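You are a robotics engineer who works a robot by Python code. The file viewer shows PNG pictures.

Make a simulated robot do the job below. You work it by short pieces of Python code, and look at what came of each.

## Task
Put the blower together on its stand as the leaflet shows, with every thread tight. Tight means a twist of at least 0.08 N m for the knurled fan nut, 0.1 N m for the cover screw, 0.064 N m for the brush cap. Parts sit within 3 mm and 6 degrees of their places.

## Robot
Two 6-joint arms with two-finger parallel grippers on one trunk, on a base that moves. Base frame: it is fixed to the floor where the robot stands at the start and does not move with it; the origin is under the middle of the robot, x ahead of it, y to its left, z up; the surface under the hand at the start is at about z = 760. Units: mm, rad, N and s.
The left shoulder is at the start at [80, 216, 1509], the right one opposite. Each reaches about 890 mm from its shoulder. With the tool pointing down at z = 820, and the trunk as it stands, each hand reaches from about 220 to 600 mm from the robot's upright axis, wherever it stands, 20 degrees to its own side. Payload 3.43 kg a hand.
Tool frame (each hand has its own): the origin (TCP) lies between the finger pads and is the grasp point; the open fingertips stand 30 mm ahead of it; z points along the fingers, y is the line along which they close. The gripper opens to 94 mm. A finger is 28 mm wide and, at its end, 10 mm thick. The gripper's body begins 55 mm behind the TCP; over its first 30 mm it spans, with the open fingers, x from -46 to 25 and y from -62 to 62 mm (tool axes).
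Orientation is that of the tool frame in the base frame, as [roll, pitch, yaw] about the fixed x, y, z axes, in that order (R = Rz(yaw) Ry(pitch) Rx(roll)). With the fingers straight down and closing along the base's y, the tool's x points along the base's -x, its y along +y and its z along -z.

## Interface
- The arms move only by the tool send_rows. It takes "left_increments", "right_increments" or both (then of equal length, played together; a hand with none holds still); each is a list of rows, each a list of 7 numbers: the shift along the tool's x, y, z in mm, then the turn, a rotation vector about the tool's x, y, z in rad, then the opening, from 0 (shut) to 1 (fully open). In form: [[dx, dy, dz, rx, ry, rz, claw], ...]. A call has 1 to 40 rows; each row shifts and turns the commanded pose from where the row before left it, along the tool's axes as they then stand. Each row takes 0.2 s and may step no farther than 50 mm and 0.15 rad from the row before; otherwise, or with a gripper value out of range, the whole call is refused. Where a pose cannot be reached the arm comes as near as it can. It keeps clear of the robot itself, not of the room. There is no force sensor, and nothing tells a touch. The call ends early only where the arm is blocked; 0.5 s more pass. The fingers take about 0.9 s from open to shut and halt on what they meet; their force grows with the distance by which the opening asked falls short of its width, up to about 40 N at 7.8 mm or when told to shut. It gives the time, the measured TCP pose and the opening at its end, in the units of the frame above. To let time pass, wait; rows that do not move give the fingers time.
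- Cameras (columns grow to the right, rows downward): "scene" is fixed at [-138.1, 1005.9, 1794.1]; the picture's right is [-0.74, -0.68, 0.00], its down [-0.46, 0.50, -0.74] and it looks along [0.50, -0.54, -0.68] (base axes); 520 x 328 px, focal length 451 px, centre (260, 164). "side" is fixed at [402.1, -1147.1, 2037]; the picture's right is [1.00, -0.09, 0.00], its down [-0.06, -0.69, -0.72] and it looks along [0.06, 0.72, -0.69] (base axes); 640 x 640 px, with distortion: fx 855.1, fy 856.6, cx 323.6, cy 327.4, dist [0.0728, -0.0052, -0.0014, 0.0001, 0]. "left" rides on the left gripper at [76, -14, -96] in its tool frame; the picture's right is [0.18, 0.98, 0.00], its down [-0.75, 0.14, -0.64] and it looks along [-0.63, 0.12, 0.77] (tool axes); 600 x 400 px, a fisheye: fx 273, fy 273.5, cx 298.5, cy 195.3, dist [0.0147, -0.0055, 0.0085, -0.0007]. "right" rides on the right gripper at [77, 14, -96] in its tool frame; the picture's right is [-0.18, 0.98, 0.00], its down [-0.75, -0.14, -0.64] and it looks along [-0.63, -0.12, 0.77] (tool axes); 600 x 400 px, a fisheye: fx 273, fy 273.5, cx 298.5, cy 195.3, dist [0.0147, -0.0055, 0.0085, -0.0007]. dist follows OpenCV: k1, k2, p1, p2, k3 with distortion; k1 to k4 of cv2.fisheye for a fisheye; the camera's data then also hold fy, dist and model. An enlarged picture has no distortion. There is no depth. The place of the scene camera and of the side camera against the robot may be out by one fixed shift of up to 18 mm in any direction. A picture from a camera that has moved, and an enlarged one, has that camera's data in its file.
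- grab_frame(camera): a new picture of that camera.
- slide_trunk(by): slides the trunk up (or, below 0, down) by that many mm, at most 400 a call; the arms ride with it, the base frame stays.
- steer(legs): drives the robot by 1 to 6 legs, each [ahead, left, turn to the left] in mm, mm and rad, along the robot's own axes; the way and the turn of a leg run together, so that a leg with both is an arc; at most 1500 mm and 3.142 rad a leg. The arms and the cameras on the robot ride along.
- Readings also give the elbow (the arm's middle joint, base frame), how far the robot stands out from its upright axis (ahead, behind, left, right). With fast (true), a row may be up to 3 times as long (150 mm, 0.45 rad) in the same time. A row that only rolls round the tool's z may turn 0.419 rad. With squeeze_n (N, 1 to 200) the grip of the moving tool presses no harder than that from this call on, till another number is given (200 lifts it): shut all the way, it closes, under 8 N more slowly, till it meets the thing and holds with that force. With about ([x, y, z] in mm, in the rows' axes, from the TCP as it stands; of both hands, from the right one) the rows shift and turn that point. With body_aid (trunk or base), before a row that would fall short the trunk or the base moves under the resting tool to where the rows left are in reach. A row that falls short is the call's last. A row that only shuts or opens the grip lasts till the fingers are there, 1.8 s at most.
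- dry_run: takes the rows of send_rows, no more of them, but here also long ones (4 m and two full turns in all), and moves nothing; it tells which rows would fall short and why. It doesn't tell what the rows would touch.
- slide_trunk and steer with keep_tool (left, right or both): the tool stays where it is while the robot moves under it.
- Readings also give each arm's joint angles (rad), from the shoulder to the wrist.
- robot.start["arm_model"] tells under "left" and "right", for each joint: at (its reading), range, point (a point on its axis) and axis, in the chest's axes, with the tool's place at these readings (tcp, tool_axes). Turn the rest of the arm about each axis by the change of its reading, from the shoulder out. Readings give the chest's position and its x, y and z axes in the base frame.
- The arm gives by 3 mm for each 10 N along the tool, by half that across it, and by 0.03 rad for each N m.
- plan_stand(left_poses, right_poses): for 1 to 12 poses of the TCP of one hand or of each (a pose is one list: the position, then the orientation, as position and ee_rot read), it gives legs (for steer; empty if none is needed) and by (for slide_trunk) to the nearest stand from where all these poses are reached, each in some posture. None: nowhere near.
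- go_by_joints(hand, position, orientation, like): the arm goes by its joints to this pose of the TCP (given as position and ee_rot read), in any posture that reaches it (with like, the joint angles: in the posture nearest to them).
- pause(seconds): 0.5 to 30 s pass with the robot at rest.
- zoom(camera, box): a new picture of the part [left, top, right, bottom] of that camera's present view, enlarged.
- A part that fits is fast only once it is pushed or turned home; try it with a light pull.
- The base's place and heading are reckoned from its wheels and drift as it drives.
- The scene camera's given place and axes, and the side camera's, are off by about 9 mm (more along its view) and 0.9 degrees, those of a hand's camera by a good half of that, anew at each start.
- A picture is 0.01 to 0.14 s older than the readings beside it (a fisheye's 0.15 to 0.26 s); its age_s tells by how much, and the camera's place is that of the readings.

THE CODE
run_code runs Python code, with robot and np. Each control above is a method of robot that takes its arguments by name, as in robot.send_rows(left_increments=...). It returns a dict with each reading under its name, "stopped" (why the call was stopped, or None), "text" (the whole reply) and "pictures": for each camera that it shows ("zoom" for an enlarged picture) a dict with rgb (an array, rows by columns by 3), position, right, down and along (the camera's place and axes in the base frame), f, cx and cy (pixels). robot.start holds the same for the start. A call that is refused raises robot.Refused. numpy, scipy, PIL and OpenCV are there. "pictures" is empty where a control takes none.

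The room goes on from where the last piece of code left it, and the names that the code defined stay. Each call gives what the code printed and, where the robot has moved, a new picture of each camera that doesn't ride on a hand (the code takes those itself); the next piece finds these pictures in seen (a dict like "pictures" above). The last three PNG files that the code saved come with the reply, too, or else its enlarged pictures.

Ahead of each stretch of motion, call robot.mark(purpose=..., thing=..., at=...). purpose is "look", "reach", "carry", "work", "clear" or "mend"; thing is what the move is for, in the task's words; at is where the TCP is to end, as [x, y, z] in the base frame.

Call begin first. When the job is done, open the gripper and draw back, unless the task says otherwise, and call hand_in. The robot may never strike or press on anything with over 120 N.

Request:
begin()

```text
The code runs in /workdir/runs/start0.
time_s: 0.0
left_position: [580.1, 265.6, 1098.8]
left_ee_rot: [-3.141, 0.0, -3.141]
left_grip_width: 94.3
left_joint angles: [0.099, 0.476, 0.0, 1.531, 0.0, -2.007, -0.099]
left_elbow: [277.6, 232.9, 1201.5]
right_position: [622.8, -225.4, 1099.7]
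right_ee_rot: [-3.141, 0.0, -3.14]
right_grip_width: 93.7
right_joint angles: [0.017, 0.59, 0.0, 1.339, 0.0, -1.929, -0.017]
right_elbow: [310.7, -221.4, 1230.6]
trunk travel left (down, up): [-840.0, 0.0]
robot x, y, heading: [-0.4, -1.0, -0.001]
stands out: [669.0, 332.0, 327.0, 304.0]
chest position: [0.3, 0.7, 1507.9]
chest axes: [[1.0, 0.0, -0.0003], [0.0, 1.0, 0.0], [0.0003, 0.0, 1.0]]
at 0 s; pictures: scene, side
```

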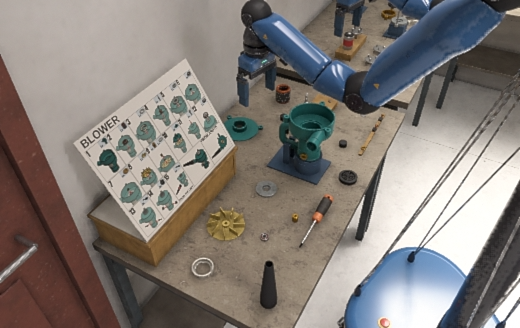

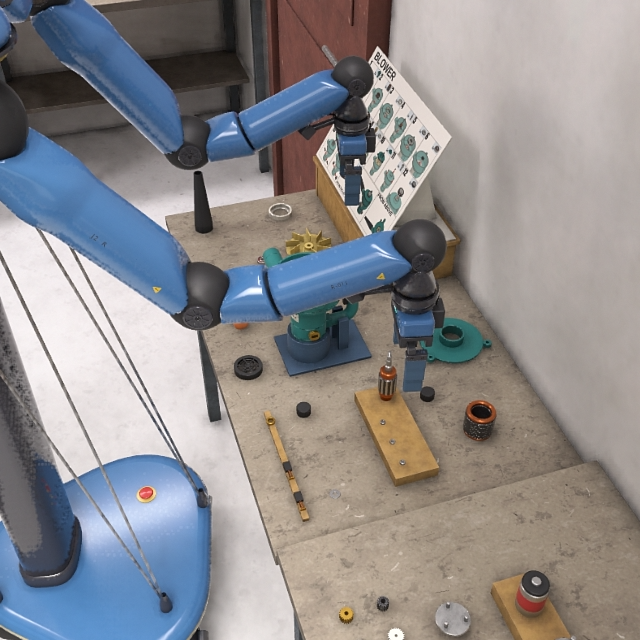

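```python
import json
from PIL import Image
def show(d,n):
    Image.fromarray(d['rgb']).save(n)
print(robot.start.keys())
print(robot.start['arm_model'])
print(robot.start['text'])
r=robot.zoom(camera='scene',box=[65,50,245,250])
print(r['text']); print({k:v for k,v in r['pictures']['zoom'].items() if k!='rgb'}); print(r['pictures']['zoom']['rgb'].shape)
show(r['pictures']['zoom'],'a.png')
r=robot.grab_frame(camera='left');show(r['pictures']['left'],'l.png');print({k:v for k,v in r['pictures']['left'].items() if k!='rgb'})
r=robot.grab_frame(camera='right');show(r['pictures']['right'],'r.png')
```

```text
dict_keys(['stopped', 'text', 'time_s', 'left_position', 'left_ee_rot', 'left_grip_width', 'left_joint angles', 'left_elbow', 'right_position', 'right_ee_rot', 'right_grip_width', 'right_joint angles', 'right_elbow', 'trunk travel left (down, up)', 'robot x, y, heading', 'stands out', 'chest position', 'chest axes', 'pictures', 'arm_model'])
{'left': {'at': [0.09913, 0.47647, 0.0, 1.53065, 0.0, -2.00695, -0.09913], 'range': [[-1.8675, 1.8675], [-1.15192, 2.16421], [0.0, 0.0], [0.03491, 2.56563], [-2.86234, 2.86234], [-2.00713, 2.00713], [-3.00197, 3.00197]], 'point': [[79.5, 215.6, 102.1], [79.6, 215.6, 0.2], [129.2, 220.6, -96.4], [277.8, 235.3, -304.8], [385.0, 246.0, -295.4], [579.7, 265.3, -204.1], [579.7, 265.3, -274.1]], 'axis': [[-0.0003, 0.0, 1.0], [0.0989, -0.9951, 0.0], [0.0, 0.0, 0.0], [0.0989, -0.9951, 0.0], [-0.9018, -0.0897, -0.4228], [0.099, -0.9951, 0.0], [-0.0003, -0.0001, 1.0]], 'slides': [False, False, False, False, False, False, False], 'tcp': [579.8, 265.4, -409.1], 'tool_axes': [[-1.0, 0.0, -0.0003], [0.0, 1.0, 0.0001], [0.0003, 0.0001, -1.0]]}, 'right': {'at': [0.01745, 0.58905, 0.0, 1.33867, 0.0, -1.92789, -0.01763], 'range': [[-1.8675, 1.8675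], [-1.15192, 2.16421], [0.0, 0.0], [0.03491, 2.56563], [-2.86234, 2.86234], [-2.00713, 2.00713], [-3.00197, 3.00197]], 'point': [[79.5, -215.6, 102.1], [79.6, -215.6, 0.2], [140.0, -216.7, -90.2], [311.7, -219.7, -280.5], [419.9, -221.6, -279.6], [622.1, -225.1, -204.1], [622.2, -225.1, -274.1]], 'axis': [[0.0003, 0.0, -1.0], [-0.0175, -0.9998, 0.0], [0.0, 0.0, 0.0], [-0.0175, -0.9998, 0.0], [0.9367, -0.0164, 0.3498], [-0.0175, -0.9998, 0.0001], [0.0003, -0.0001, -1.0]], 'slides': [False, False, False, False, False, False, False], 'tcp': [622.2, -225.2, -409.1], 'tool_axes': [[-1.0, 0.0, -0.0003], [0.0, 1.0, -0.0001], [0.0003, -0.0001, -1.0]]}}
time_s: 0.0
left_position: [580.1, 265.6, 1098.8]
left_ee_rot: [-3.141, 0.0, -3.141]
left_grip_width: 94.3
left_joint angles: [0.099, 0.476, 0.0, 1.531, 0.0, -2.007, -0.099]
left_elbow: [277.6, 232.9, 1201.5]
right_position: [622.8, -225.4, 1099.7]
right_ee_rot: [-3.141, 0.0, -3.14]
right_grip_width: 93.7
right_joint angles: [0.017, 0.59, 0.0, 1.339, 0.0, -1.929, -0.017]
right_elbow: [310.7, -221.4, 1230.6]
trunk travel left (down, up): [-840.0, 0.0]
robot x, y, heading: [-0.4, -1.0, -0.001]
stands out: [669.0, 332.0, 327.0, 304.0]
chest position: [0.3, 0.7, 1507.9]
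chest axes: [[1.0, 0.0, -0.0003], [0.0, 1.0, 0.0], [0.0003, 0.0, 1.0]]
1.64 times; it has an f, cx and cy of its own
{'position': array([-138.1, 1005.9, 1794.1]), 'right': array([-0.7369, -0.676 ,  0.    ]), 'down': array([-0.4569,  0.498 , -0.737 ]), 'along': array([ 0.4982, -0.5431, -0.6759]), 'f': 739.0, 'cx': 426.4, 'cy': 187.0, 'age_s': 0.112}
(328, 520, 3)
{'position': array([ 504.2,  251.6, 1195.1]), 'right': array([-1.843e-01,  9.829e-01,  9.000e-04]), 'down': array([0.7538, 0.1407, 0.6419]), 'along': array([ 0.6307,  0.119 , -0.7668]), 'f': 273.0, 'cx': 298.5, 'cy': 195.3, 'fy': 273.5, 'dist': array([ 0.0147, -0.0055,  0.0085, -0.0007]), 'model': 'fisheye', 'age_s': 0.212}
at 0 s; pictures: a.png, l.png, r.png
```

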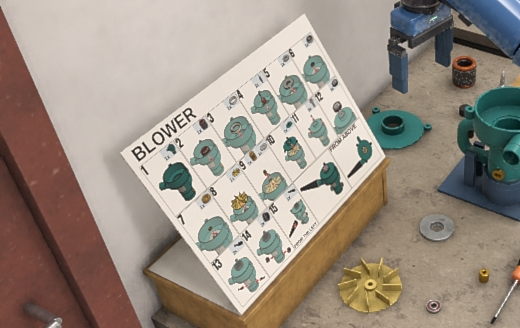

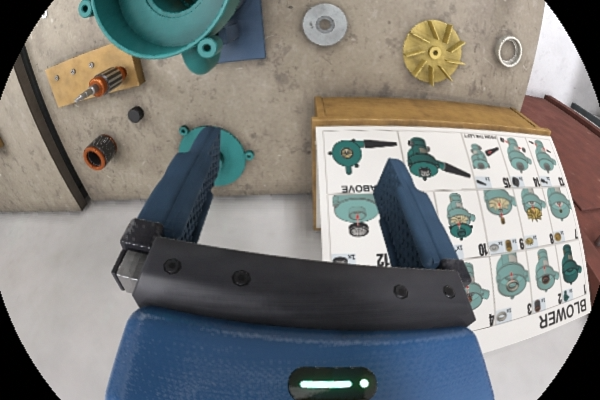

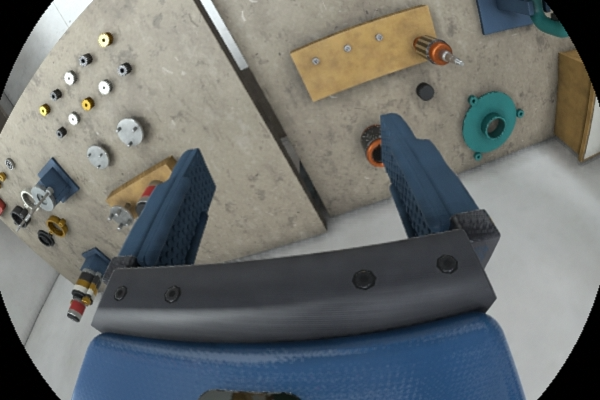

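```python
import cv2
def zoom(cam,box):
    return robot.zoom(camera=cam,box=list(map(float,box)))['pictures']['zoom']
def proj(c,P):
    P=np.atleast_2d(np.array(P,float))-c['position']
    X=np.stack([P@c['right'],P@c['down'],P@c['along']],1)
    fy=c.get('fy',c['f'])
    if c.get('model')=='fisheye':
        r=np.hypot(X[:,0],X[:,1]);th=np.arctan2(r,X[:,2]);k=c['dist']
        td=th*(1+k[0]*th**2+k[1]*th**4+k[2]*th**6+k[3]*th**8)
        s=td/np.maximum(r,1e-9)
        return np.stack([c['cx']+c['f']*X[:,0]*s,c['cy']+fy*X[:,1]*s],1)
    x=X[:,0]/X[:,2];y=X[:,1]/X[:,2]
    if 'dist' in c and c['dist'] is not None:
        k1,k2,p1,p2,k3=c['dist'];r2=x*x+y*y;g=1+k1*r2+k2*r2**2+k3*r2**3
        x,y=x*g+2*p1*x*y+p2*(r2+2*x*x),y*g+p1*(r2+2*y*y)+2*p2*x*y
    return np.stack([c['cx']+c['f']*x,c['cy']+fy*y],1)
def ray(c,uv):
    fy=c.get('fy',c['f'])
    x=(uv[0]-c['cx'])/c['f'];y=(uv[1]-c['cy'])/fy
    if c.get('model')=='fisheye':
        td=np.hypot(x,y);th=td;k=c['dist']
        for i in range(30): th=td/(1+k[0]*th**2+k[1]*th**4+k[2]*th**6+k[3]*th**8)
        s=np.sin(th)/max(td,1e-9);v=np.array([x*s,y*s,np.cos(th)])
    else:
        if 'dist' in c and c['dist'] is not None:
            K=np.eye(3);p=cv2.undistortPoints(np.array([[[x,y]]],float),K,np.array(c['dist'],float))[0,0];x,y=p
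        v=np.array([x,y,1.])
    d=v[0]*c['right']+v[1]*c['down']+v[2]*c['along']
    return d/np.linalg.norm(d)
def atz(c,uv,z):
    d=ray(c,uv);return c['position']+d*(z-c['position'][2])/d[2]
def tri(obs):
    A=np.zeros((3,3));b=np.zeros(3)
    for c,uv in obs:
        d=ray(c,uv);M=np.eye(3)-np.outer(d,d);A+=M;b+=M@c['position']
    P=np.linalg.solve(A,b)
    return P,[float(np.linalg.norm(np.cross(P-c['position'],ray(c,uv)))) for c,uv in obs]
S0=robot.start['pictures']
# mosaic of scene zooms
def mosaic(cam,box,nx,ny,sc=6):
    c0=S0[cam]
    W=int((box[2]-box[0])*sc);H=int((box[3]-box[1])*sc)
    out=np.zeros((H,W,3),np.uint8)
    h,w=c0['rgb'].shape[:2]
    tw,th=w/sc,h/sc
    x=box[0]
    while x<box[2]:
        y=box[1]
        while y<box[3]:
            z=zoom(cam,[x,y,x+tw,y+th])
            s=z['f']/c0['f']
            M=np.array([[sc/s,0,(c0['cx']-z['cx']/s-box[0])*sc],[0,sc/s,(c0['cy']-z['cy']/s-box[1])*sc]])
            wv=cv2.warpAffine(z['rgb'],M,(W,H),flags=cv2.INTER_CUBIC)
            m=cv2.warpAffine(np.full(z['rgb'].shape[:2],255,np.uint8),M,(W,H))
            m=cv2.erode(m,np.ones((5,5),np.uint8))==255
            out[m]=wv[m]
            y+=th-2
        x+=tw-2
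    return out
mo=mosaic('scene',[65,50,245,250],0,0)
Image.fromarray(mo).save('a.png')
```

```text
at 0 s; pictures: a.png
```

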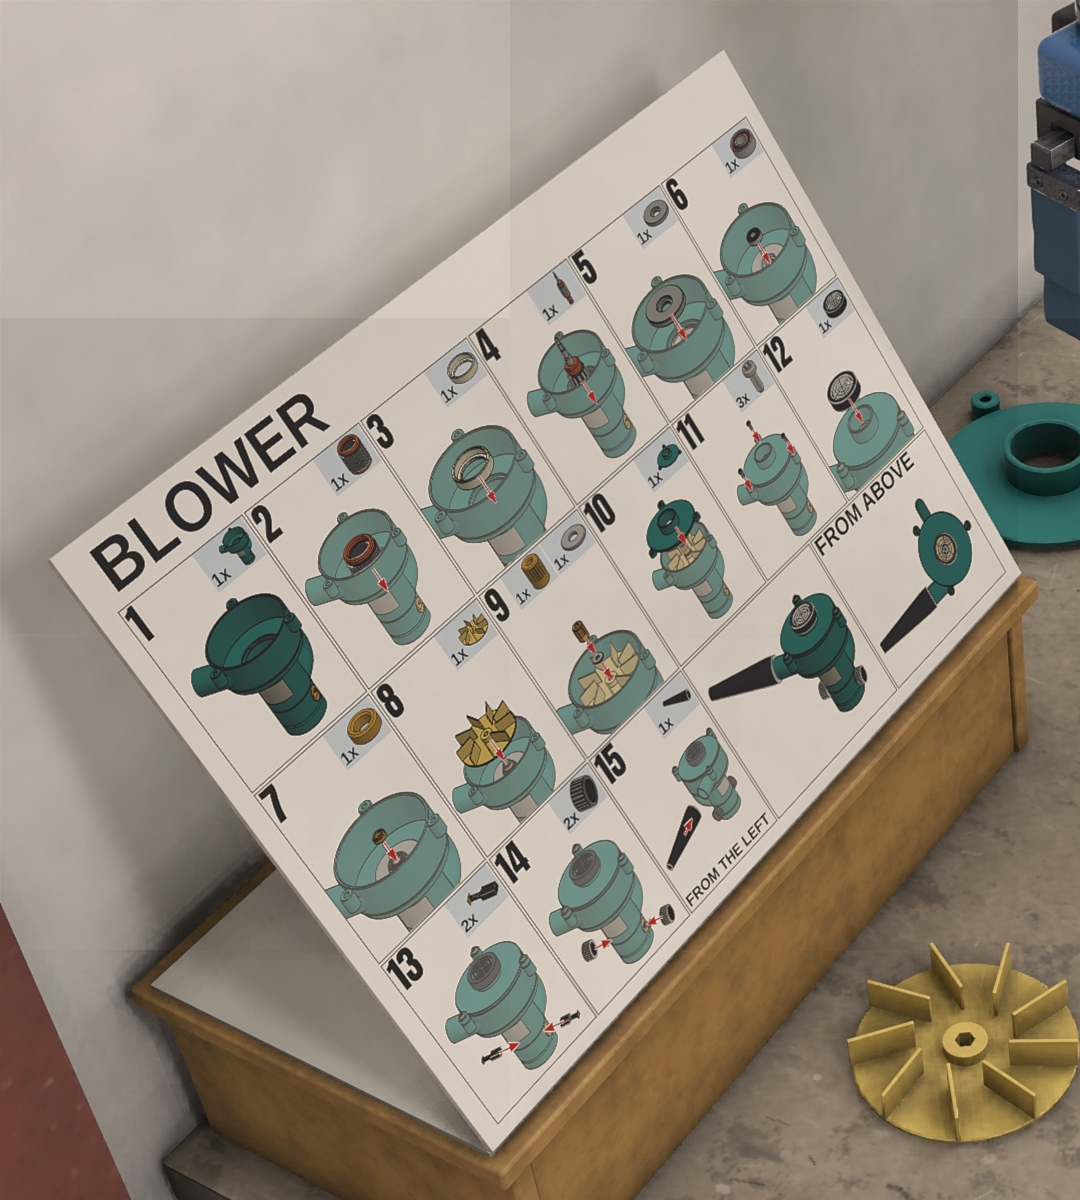

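```python
src=np.float32([[50,559],[724,51],[1020,577],[494,1152]]);dst=np.float32([[0,0],[2100,0],[2100,1500],[0,1500]])
Hm=cv2.getPerspectiveTransform(src,dst)
rect=cv2.warpPerspective(mo,Hm,(2100,1500),flags=cv2.INTER_CUBIC)
Image.fromarray(rect).save('a.png')
ms=mosaic('scene',[180,70,400,320],0,0);Image.fromarray(ms).save('b.png')
md=mosaic('side',[180,160,520,530],0,0,sc=5);Image.fromarray(md).save('c.png')
```

```text
Traceback (most recent call last):
  File "code3", line 5, in <module>
    ms=mosaic('scene',[180,70,400,320],0,0);Image.fromarray(ms).save('b.png')
  File "code2", line 51, in mosaic
    z=zoom(cam,[x,y,x+tw,y+th])
  File "code2", line 3, in zoom
    return robot.zoom(camera=cam,box=list(map(float,box)))['pictures']['zoom']
           ~~~~~~~~~~^^^^^^^^^^^^^^^^^^^^^^^^^^^^^^^^^^^^^
Refused: 335.3333333333333 is not a number from 0 to 328
at 0 s; pictures: none, as the robot has not moved
```

```python
def mosaic(cam,box,sc=6):
    c0=S0[cam]
    W=int((box[2]-box[0])*sc);H=int((box[3]-box[1])*sc)
    out=np.zeros((H,W,3),np.uint8)
    h,w=c0['rgb'].shape[:2]
    tw,th=w/sc,h/sc
    x=box[0]
    while x<box[2]:
        y=box[1]
        while y<box[3]:
            xx=min(x,w-tw-1e-3);yy=min(y,h-th-1e-3)
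            z=zoom(cam,[xx,yy,xx+tw,yy+th])
            # map through rays: output is an undistorted pinhole of the camera
            f0=c0['f']*sc;cx=(c0['cx']-box[0])*sc;cy=(c0['cy']-box[1])*sc
            K0=np.array([[f0,0,cx],[0,f0,cy],[0,0,1]]);R0=np.stack([c0['right'],c0['down'],c0['along']])
            Kz=np.array([[z['f'],0,z['cx']],[0,z.get('fy',z['f']),z['cy']],[0,0,1]]);Rz=np.stack([z['right'],z['down'],z['along']])
            M=K0@R0@np.linalg.inv(Rz)@np.linalg.inv(Kz)
            wv=cv2.warpPerspective(z['rgb'],M,(W,H),flags=cv2.INTER_CUBIC)
            m=cv2.warpPerspective(np.full(z['rgb'].shape[:2],255,np.uint8),M,(W,H))
            m=cv2.erode(m,np.ones((3,3),np.uint8))==255
            out[m]=wv[m]
            y+=th-4
        x+=tw-4
    return dict(rgb=out,position=c0['position'],right=c0['right'],down=c0['down'],along=c0['along'],f=f0,cx=cx,cy=cy)
Image.fromarray(rect).save('a.png')
ms=mosaic('scene',[180,70,400,320]);show(ms,'b.png')
md=mosaic('side',[180,160,520,530],sc=5);show(md,'c.png')
```

```text
at 0 s; pictures: b.png, c.png
```

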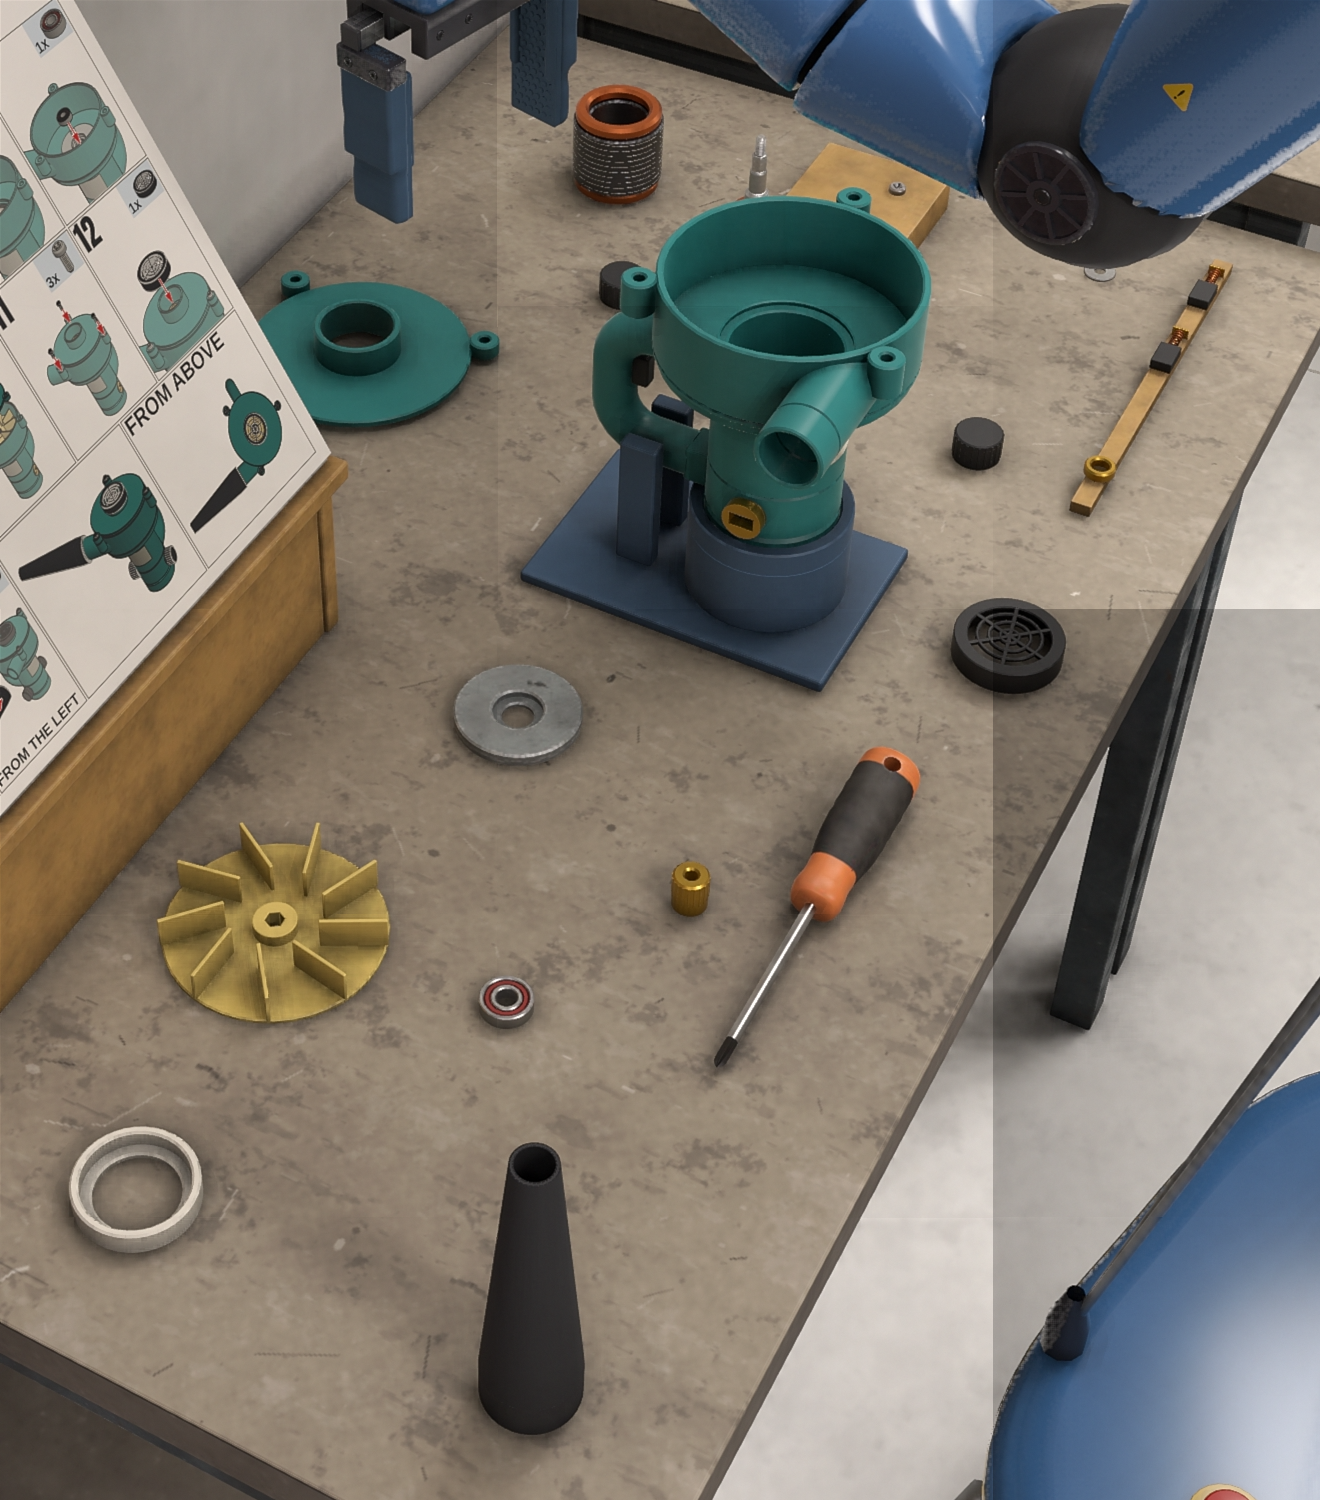

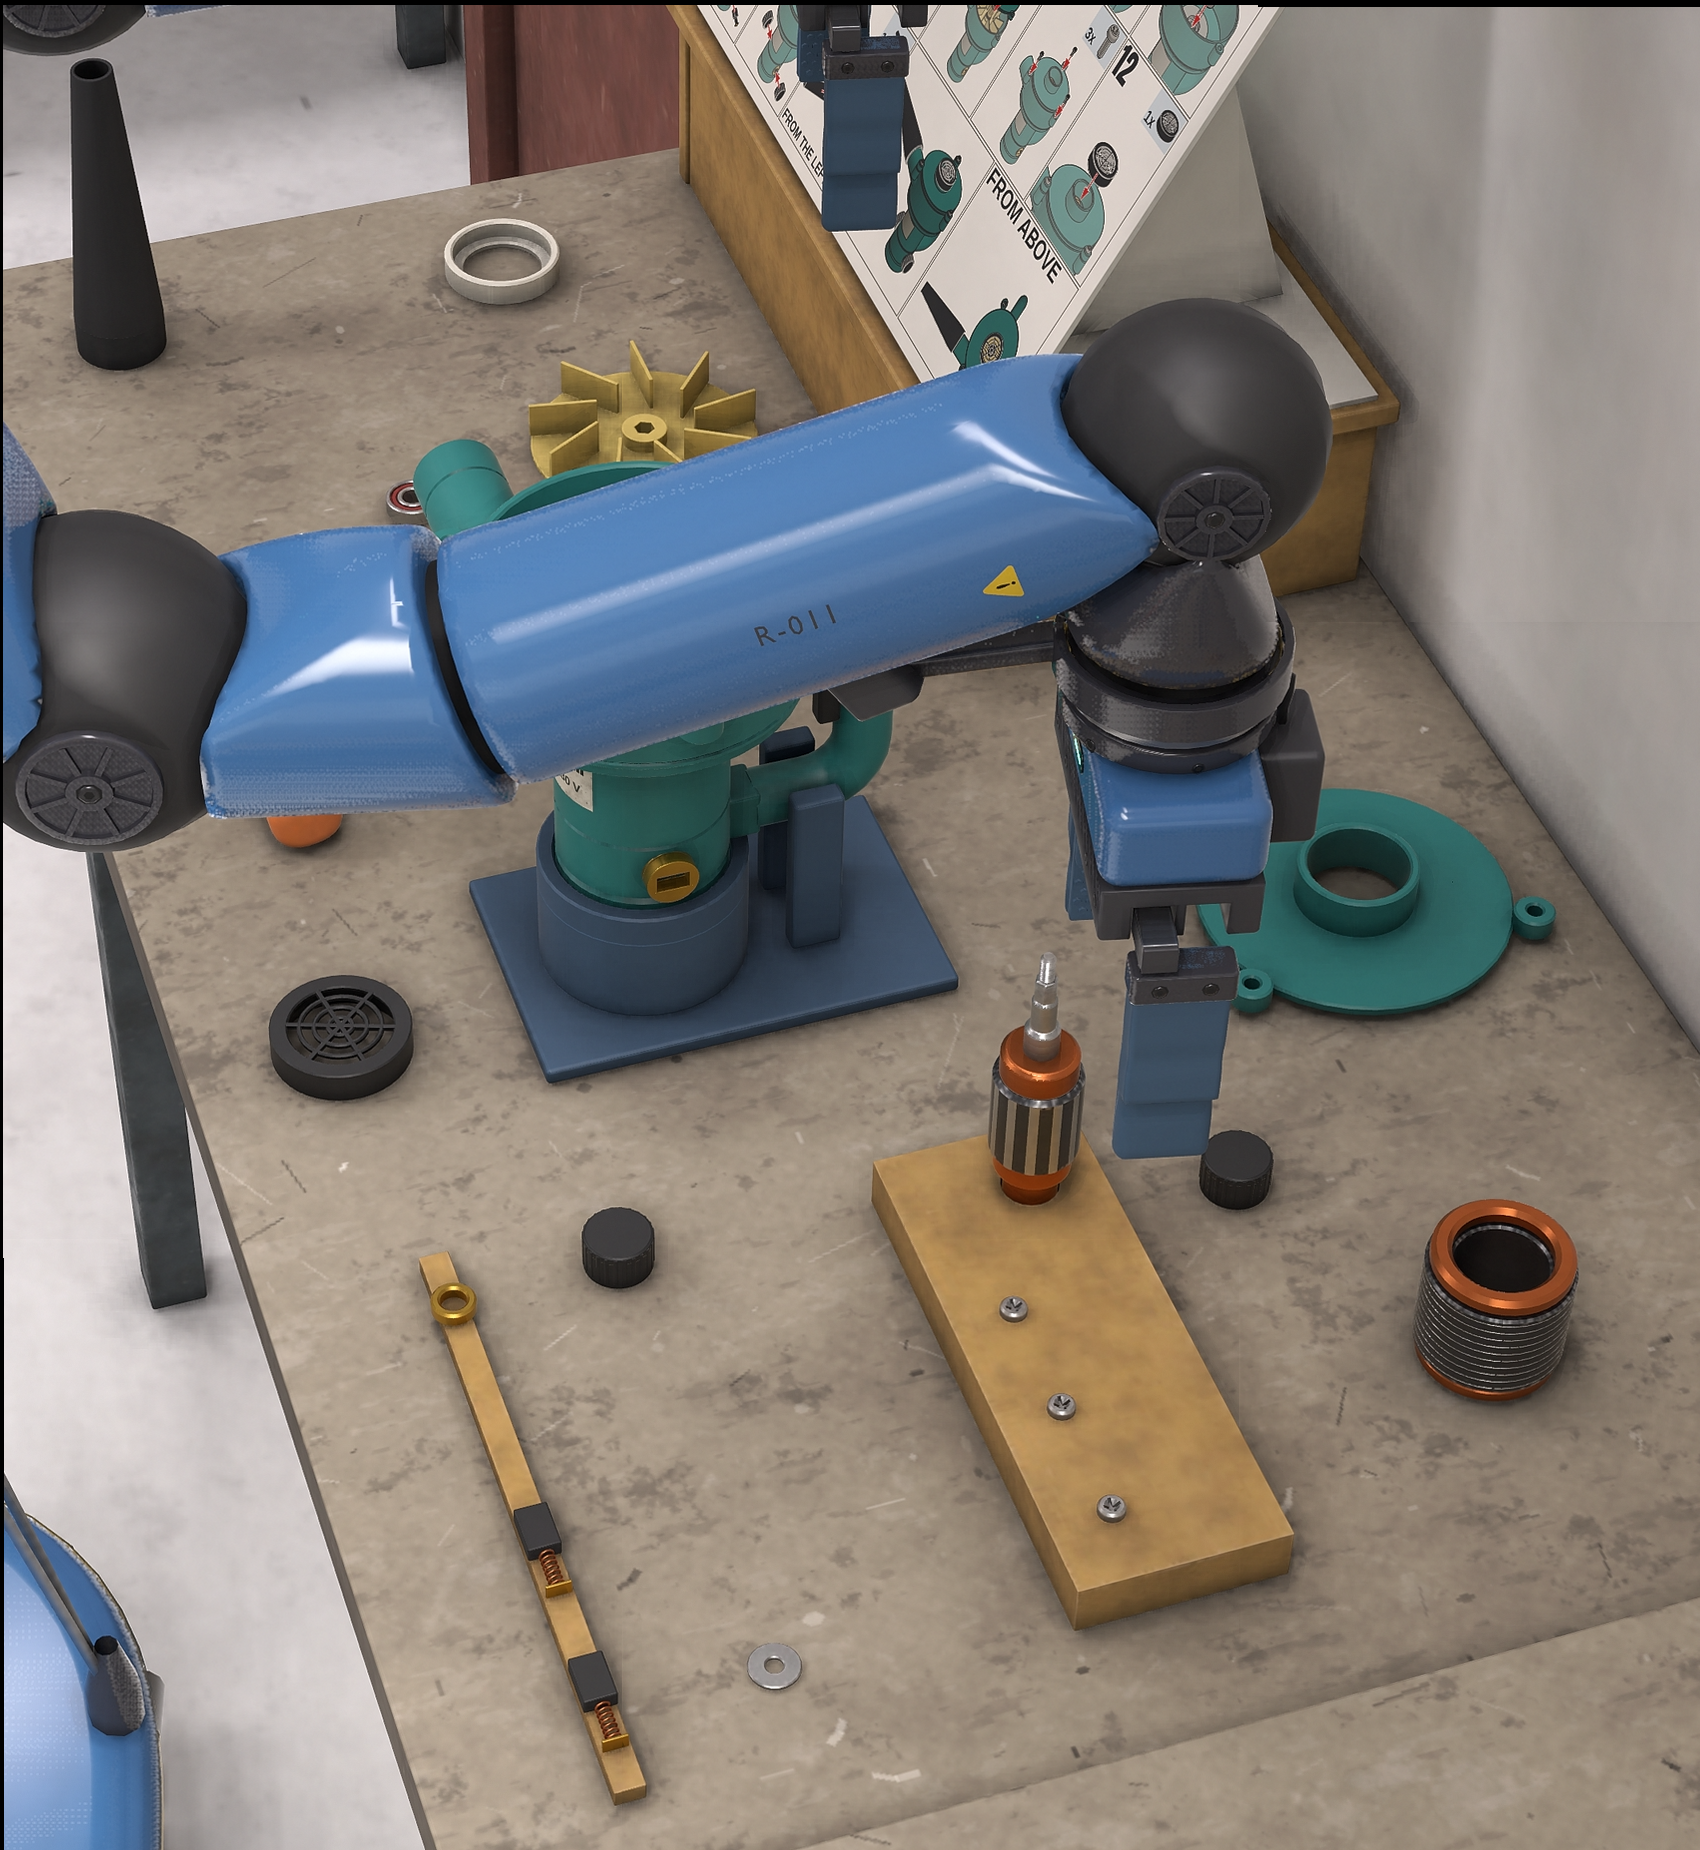

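View /workdir/runs/start0/a.png

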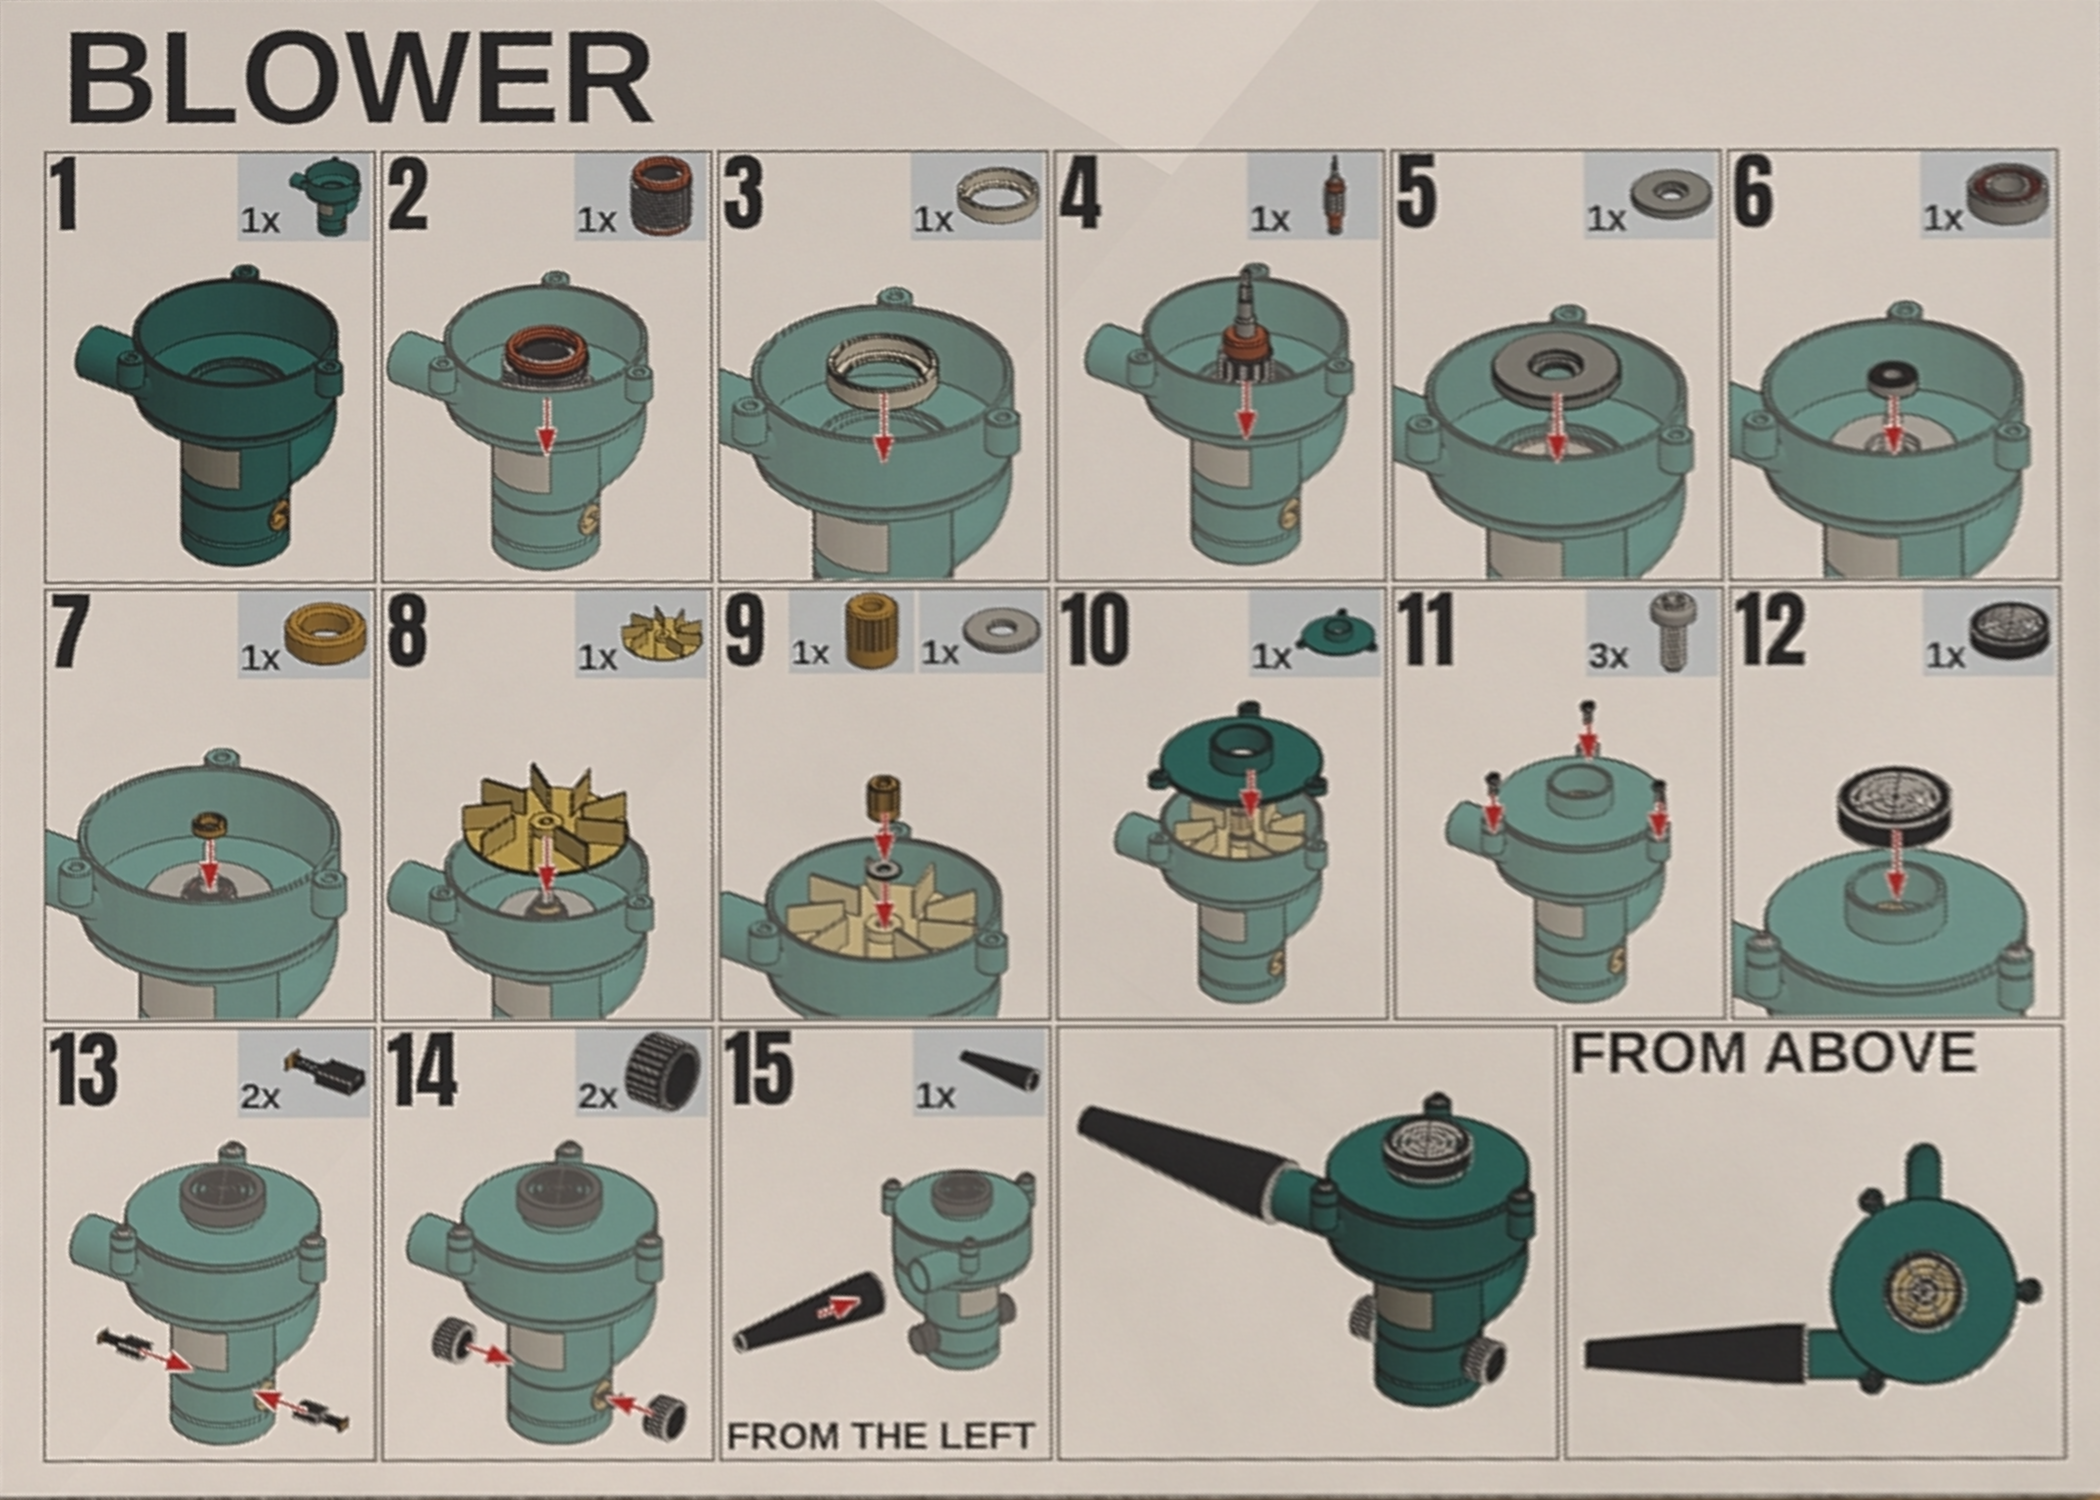

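```python
import time
pts={'stator_top':((618,108),(1503,1250)),'shaft_top':((761,138),(1048,957)),'capA_top':((978,435),(618,1232)),'grille':((1010,636),(341,1022)),
'spacer':((1100,465),(454,1299)),'fan_hub':((275,919),(645,428)),'ring':((136,1176),(502,250)),'nozzle_top':((534,1163),(92,69)),'cover_top':((358,322),(1358,862)),
'bearing':((506,996),(407,494)),'washer':((1100,272),(774,1665)),'screw3':((897,187),(1111,1505)),'standc1':((907,550),(551,1073)),'standc2':((822,684),(472,882)),'brushpl':((1215,265),(615,1742)),'cover_ear':((484,340),(1252,984)),'cover_ear2':((295,277),(1534,911))}
for k,(a,b) in pts.items():
    P,e=tri([(ms,a),(md,b)]);print(k,P.round(1),np.round(e,1))
print({k:v for k,v in S0['side'].items() if k!='rgb'})
```

```text
stator_top [ 785.9 -137.5  839.5] [4.9 4.9]
shaft_top [620.8 -61.8 929.6] [2.8 2.8]
capA_top [458.7 -68.1 798.8] [0.1 0.1]
grille [354.   55.1 795.6] [1.7 1.7]
spacer [394.1 -94.8 797.1] [0.6 0.6]
fan_hub [508.3 447.2 781.9] [0.8 0.8]
ring [447.6 592.9 783.5] [0.2 0.2]
nozzle_top [258.3 546.5 929.6] [2.5 2.5]
cover_top [782.8 104.5 806.2] [4.7 4.7]
bearing [394.2 406.7 782.5] [0.6 0.6]
washer [ 500.3 -263.5  787.3] [0.7 0.7]
screw3 [ 626.8 -221.9  812. ] [2.8 2.8]
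standc1 [438.   28.2 787. ] [0.4 0.4]
standc2 [410.9 142.3 785.1] [1.1 1.1]
brushpl [ 442.4 -300.1  801.3] [1.3 1.3]
cover_ear [729.5  51.9 791.3] [3.9 3.9]
cover_ear2 [855.6  85.2 791.5] [5.9 5.9]
{'position': array([  402.1, -1147.1,  2037. ]), 'right': array([ 0.9962, -0.0876,  0.    ]), 'down': array([-0.0604, -0.6873, -0.7238]), 'along': array([ 0.0634,  0.721 , -0.69  ]), 'f': 855.1, 'cx': 323.6, 'cy': 327.4, 'fy': 856.6, 'dist': array([ 0.0728, -0.0052, -0.0014,  0.0001,  0.    ]), 'model': 'radial', 'age_s': 0.099}
at 0 s; pictures: none, as the robot has not moved
```

```python
z=zoom('left',[80,0,280,133]);print({k:v for k,v in z.items() if k!='rgb'},z['rgb'].shape);show(z,'a.png')
z=zoom('right',[290,0,490,133]);print({k:v for k,v in z.items() if k!='rgb'});show(z,'b.png')
z=zoom('left',[150,110,250,177]);print({k:v for k,v in z.items() if k!='rgb'});show(z,'c.png')
```

```text
{'position': array([ 504.2,  251.6, 1195.1]), 'right': array([-1.843e-01,  9.829e-01,  9.000e-04]), 'down': array([0.7538, 0.1407, 0.6419]), 'along': array([ 0.6307,  0.119 , -0.7668]), 'f': 485.1, 'cx': 633.3, 'cy': 638.7, 'age_s': 0.212} (600, 600, 3)
{'position': array([ 545.6, -211.4, 1196.1]), 'right': array([1.837e-01, 9.830e-01, 4.000e-04]), 'down': array([ 0.7531, -0.141 ,  0.6427]), 'along': array([ 0.6318, -0.1179, -0.7662]), 'f': 548.6, 'cx': 20.3, 'cy': 658.3, 'age_s': 0.25}
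{'position': array([ 504.2,  251.6, 1195.1]), 'right': array([-1.843e-01,  9.829e-01,  9.000e-04]), 'down': array([0.7538, 0.1407, 0.6419]), 'along': array([ 0.6307,  0.119 , -0.7668]), 'f': 1350.5, 'cx': 842.8, 'cy': 587.2, 'age_s': 0.212}
at 0 s; pictures: a.png, b.png, c.png
```

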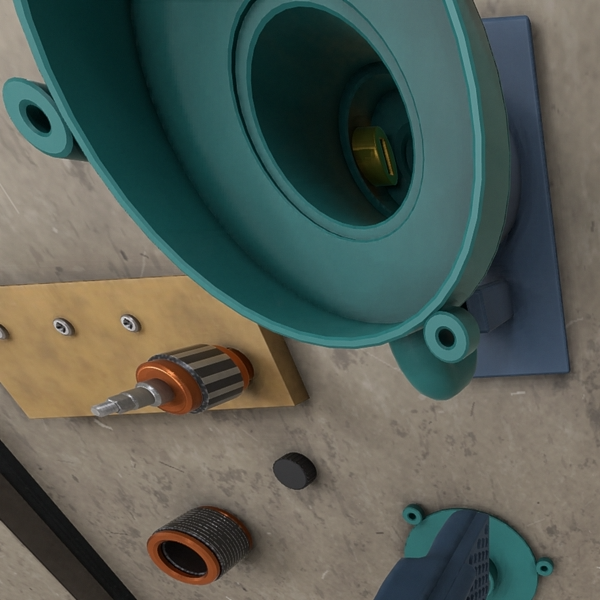

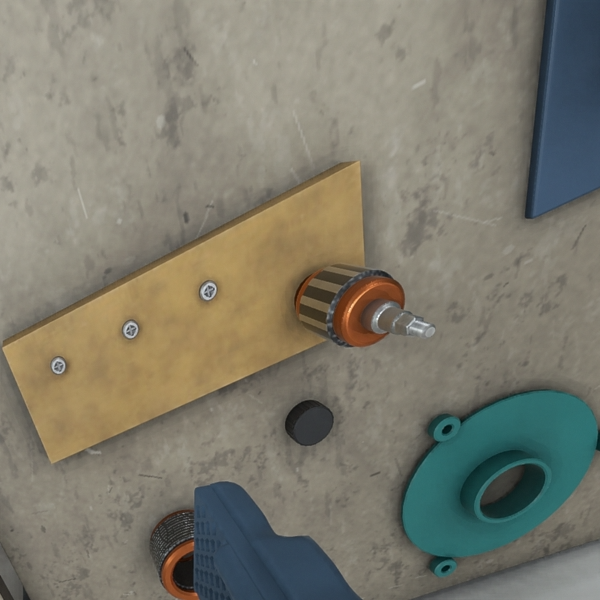

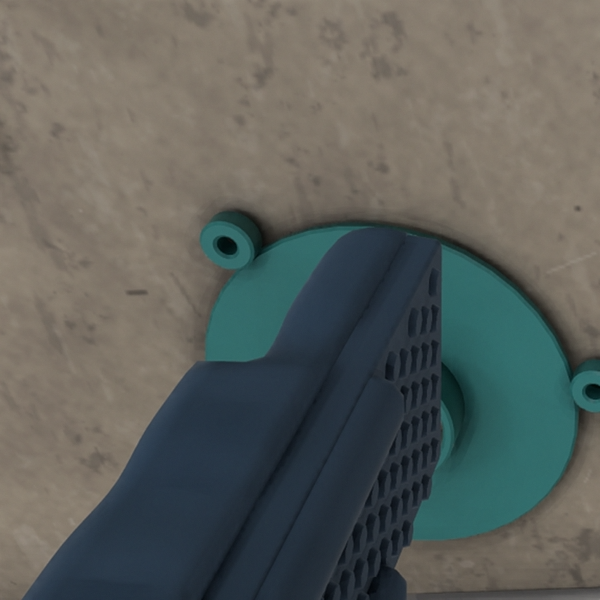

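```python
from scipy.spatial.transform import Rotation as Rot
from scipy.optimize import least_squares
np.set_printoptions(suppress=True,precision=3,linewidth=160)
A=np.array
def Rof(rpy): return Rot.from_euler('xyz',rpy).as_matrix()
def rv(v): return Rot.from_rotvec(v).as_matrix()
def lg(R): return Rot.from_matrix(R).as_rotvec()
ST=dict(robot.start)
def pose(h,st=None):
    st=st or ST
    return A(st[h+'_position'],float),Rof(st[h+'_ee_rot'])
print(ST['left_position'],ST['left_ee_rot'],ST['left_joint angles'],ST['chest position'])
AM=robot.start['arm_model']
def fk(h,q,chest=None,full=False):
    m=AM[h];R=np.eye(3);t=np.zeros(3);pts=[]
    for i in range(7):
        ax=A(m['axis'][i]);p=A(m['point'][i]);pts.append(R@p+t)
        if np.linalg.norm(ax)<.5: continue
        Ri=rv(ax/np.linalg.norm(ax)*(q[i]-m['at'][i]))
        t=R@(p-Ri@p)+t;R=R@Ri
    P=R@A(m['tcp'])+t;Rt=R@A(m['tool_axes']).T
    if chest is None: chest=(A(ST['chest position']),A(ST['chest axes']).T)
    c,Rc=chest
    if full: return Rc@P+c,Rc@Rt,[Rc@p+c for p in pts]
    return Rc@P+c,Rc@Rt
IDX=[0,1,3,4,5,6]
def ik(h,P,R,q0=None,chest=None):
    q0=A(q0 if q0 is not None else ST[h+'_joint angles'],float)
    rg=A(AM[h]['range'])[IDX]
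    def f(x):
        q=np.zeros(7);q[IDX]=x;p,r=fk(h,q,chest)
        return np.r_[(p-P),200*lg(r.T@R),1e-3*(x-q0[IDX])]
    s=least_squares(f,np.clip(q0[IDX],rg[:,0]+1e-4,rg[:,1]-1e-4),bounds=(rg[:,0],rg[:,1]))
    q=np.zeros(7);q[IDX]=s.x
    return q,float(np.linalg.norm(s.fun[:6]))
print(fk('left',ST['left_joint angles']))
# wide mosaics from a hand camera (list of tiles)
def tiles(cam,nx=4,ny=2,x0=40,x1=560,y0=0,y1=260):
    out=[]
    for i in range(nx):
        for j in range(ny):
            out.append(zoom(cam,[x0+(x1-x0)*i/nx,y0+(y1-y0)*j/ny,x0+(x1-x0)*(i+1)/nx,y0+(y1-y0)*(j+1)/ny]))
    return out
t=time.time()
TL0=tiles('left');TR0=tiles('right');print(time.time()-t,[ (round(z['f']),z['rgb'].shape) for z in TL0])
def ortho(cs,x0,x1,y0,y1,z,res):
    # image: row = -x, col = -y (seen from the robot)
    if isinstance(cs,dict): cs=[cs]
    xs=np.arange(x1,x0,-res);ys=np.arange(y1,y0,-res)
    X,Y=np.meshgrid(xs,ys,indexing='ij');P=np.stack([X.ravel(),Y.ravel(),np.full(X.size,z)],1)
    out=np.zeros(X.shape+(3,),np.uint8)
    for c in cs:
        uv=proj(c,P).astype(np.float32);ok=((P-c['position'])@c['along']>0)
        u=uv[:,0].reshape(X.shape);v=uv[:,1].reshape(X.shape)
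        h,w=c['rgb'].shape[:2]
        m=ok.reshape(X.shape)&(u>=0)&(u<=w-1)&(v>=0)&(v<=h-1)
        im=cv2.remap(c['rgb'],u,v,cv2.INTER_LINEAR);out[m]=im[m]
    return out
o1=ortho(ms,200,950,-400,700,775,1);o2=ortho(md,200,950,-400,700,775,1);o3=ortho(TL0,200,950,-400,700,775,1);o4=ortho(TR0,200,950,-400,700,775,1)
Image.fromarray(np.vstack([np.hstack([o1,o2]),np.hstack([o3,o4])])).save('a.png')
```

```text
[580.1, 265.6, 1098.8] [-3.141, 0.0, -3.141] [0.099, 0.476, 0.0, 1.531, 0.0, -2.007, -0.099] [0.3, 0.7, 1507.9]
(array([ 579.818,  266.019, 1098.496]), array([[-1.,  0., -0.],
       [-0.,  1.,  0.],
       [ 0.,  0., -1.]]))
23.504125595092773 [(319, (600, 600, 3)), (679, (600, 600, 3)), (857, (600, 600, 3)), (1147, (600, 600, 3)), (852, (600, 600, 3)), (1141, (600, 600, 3)), (319, (600, 600, 3)), (666, (600, 600, 3))]
at 0 s; pictures: none, as the robot has not moved
```

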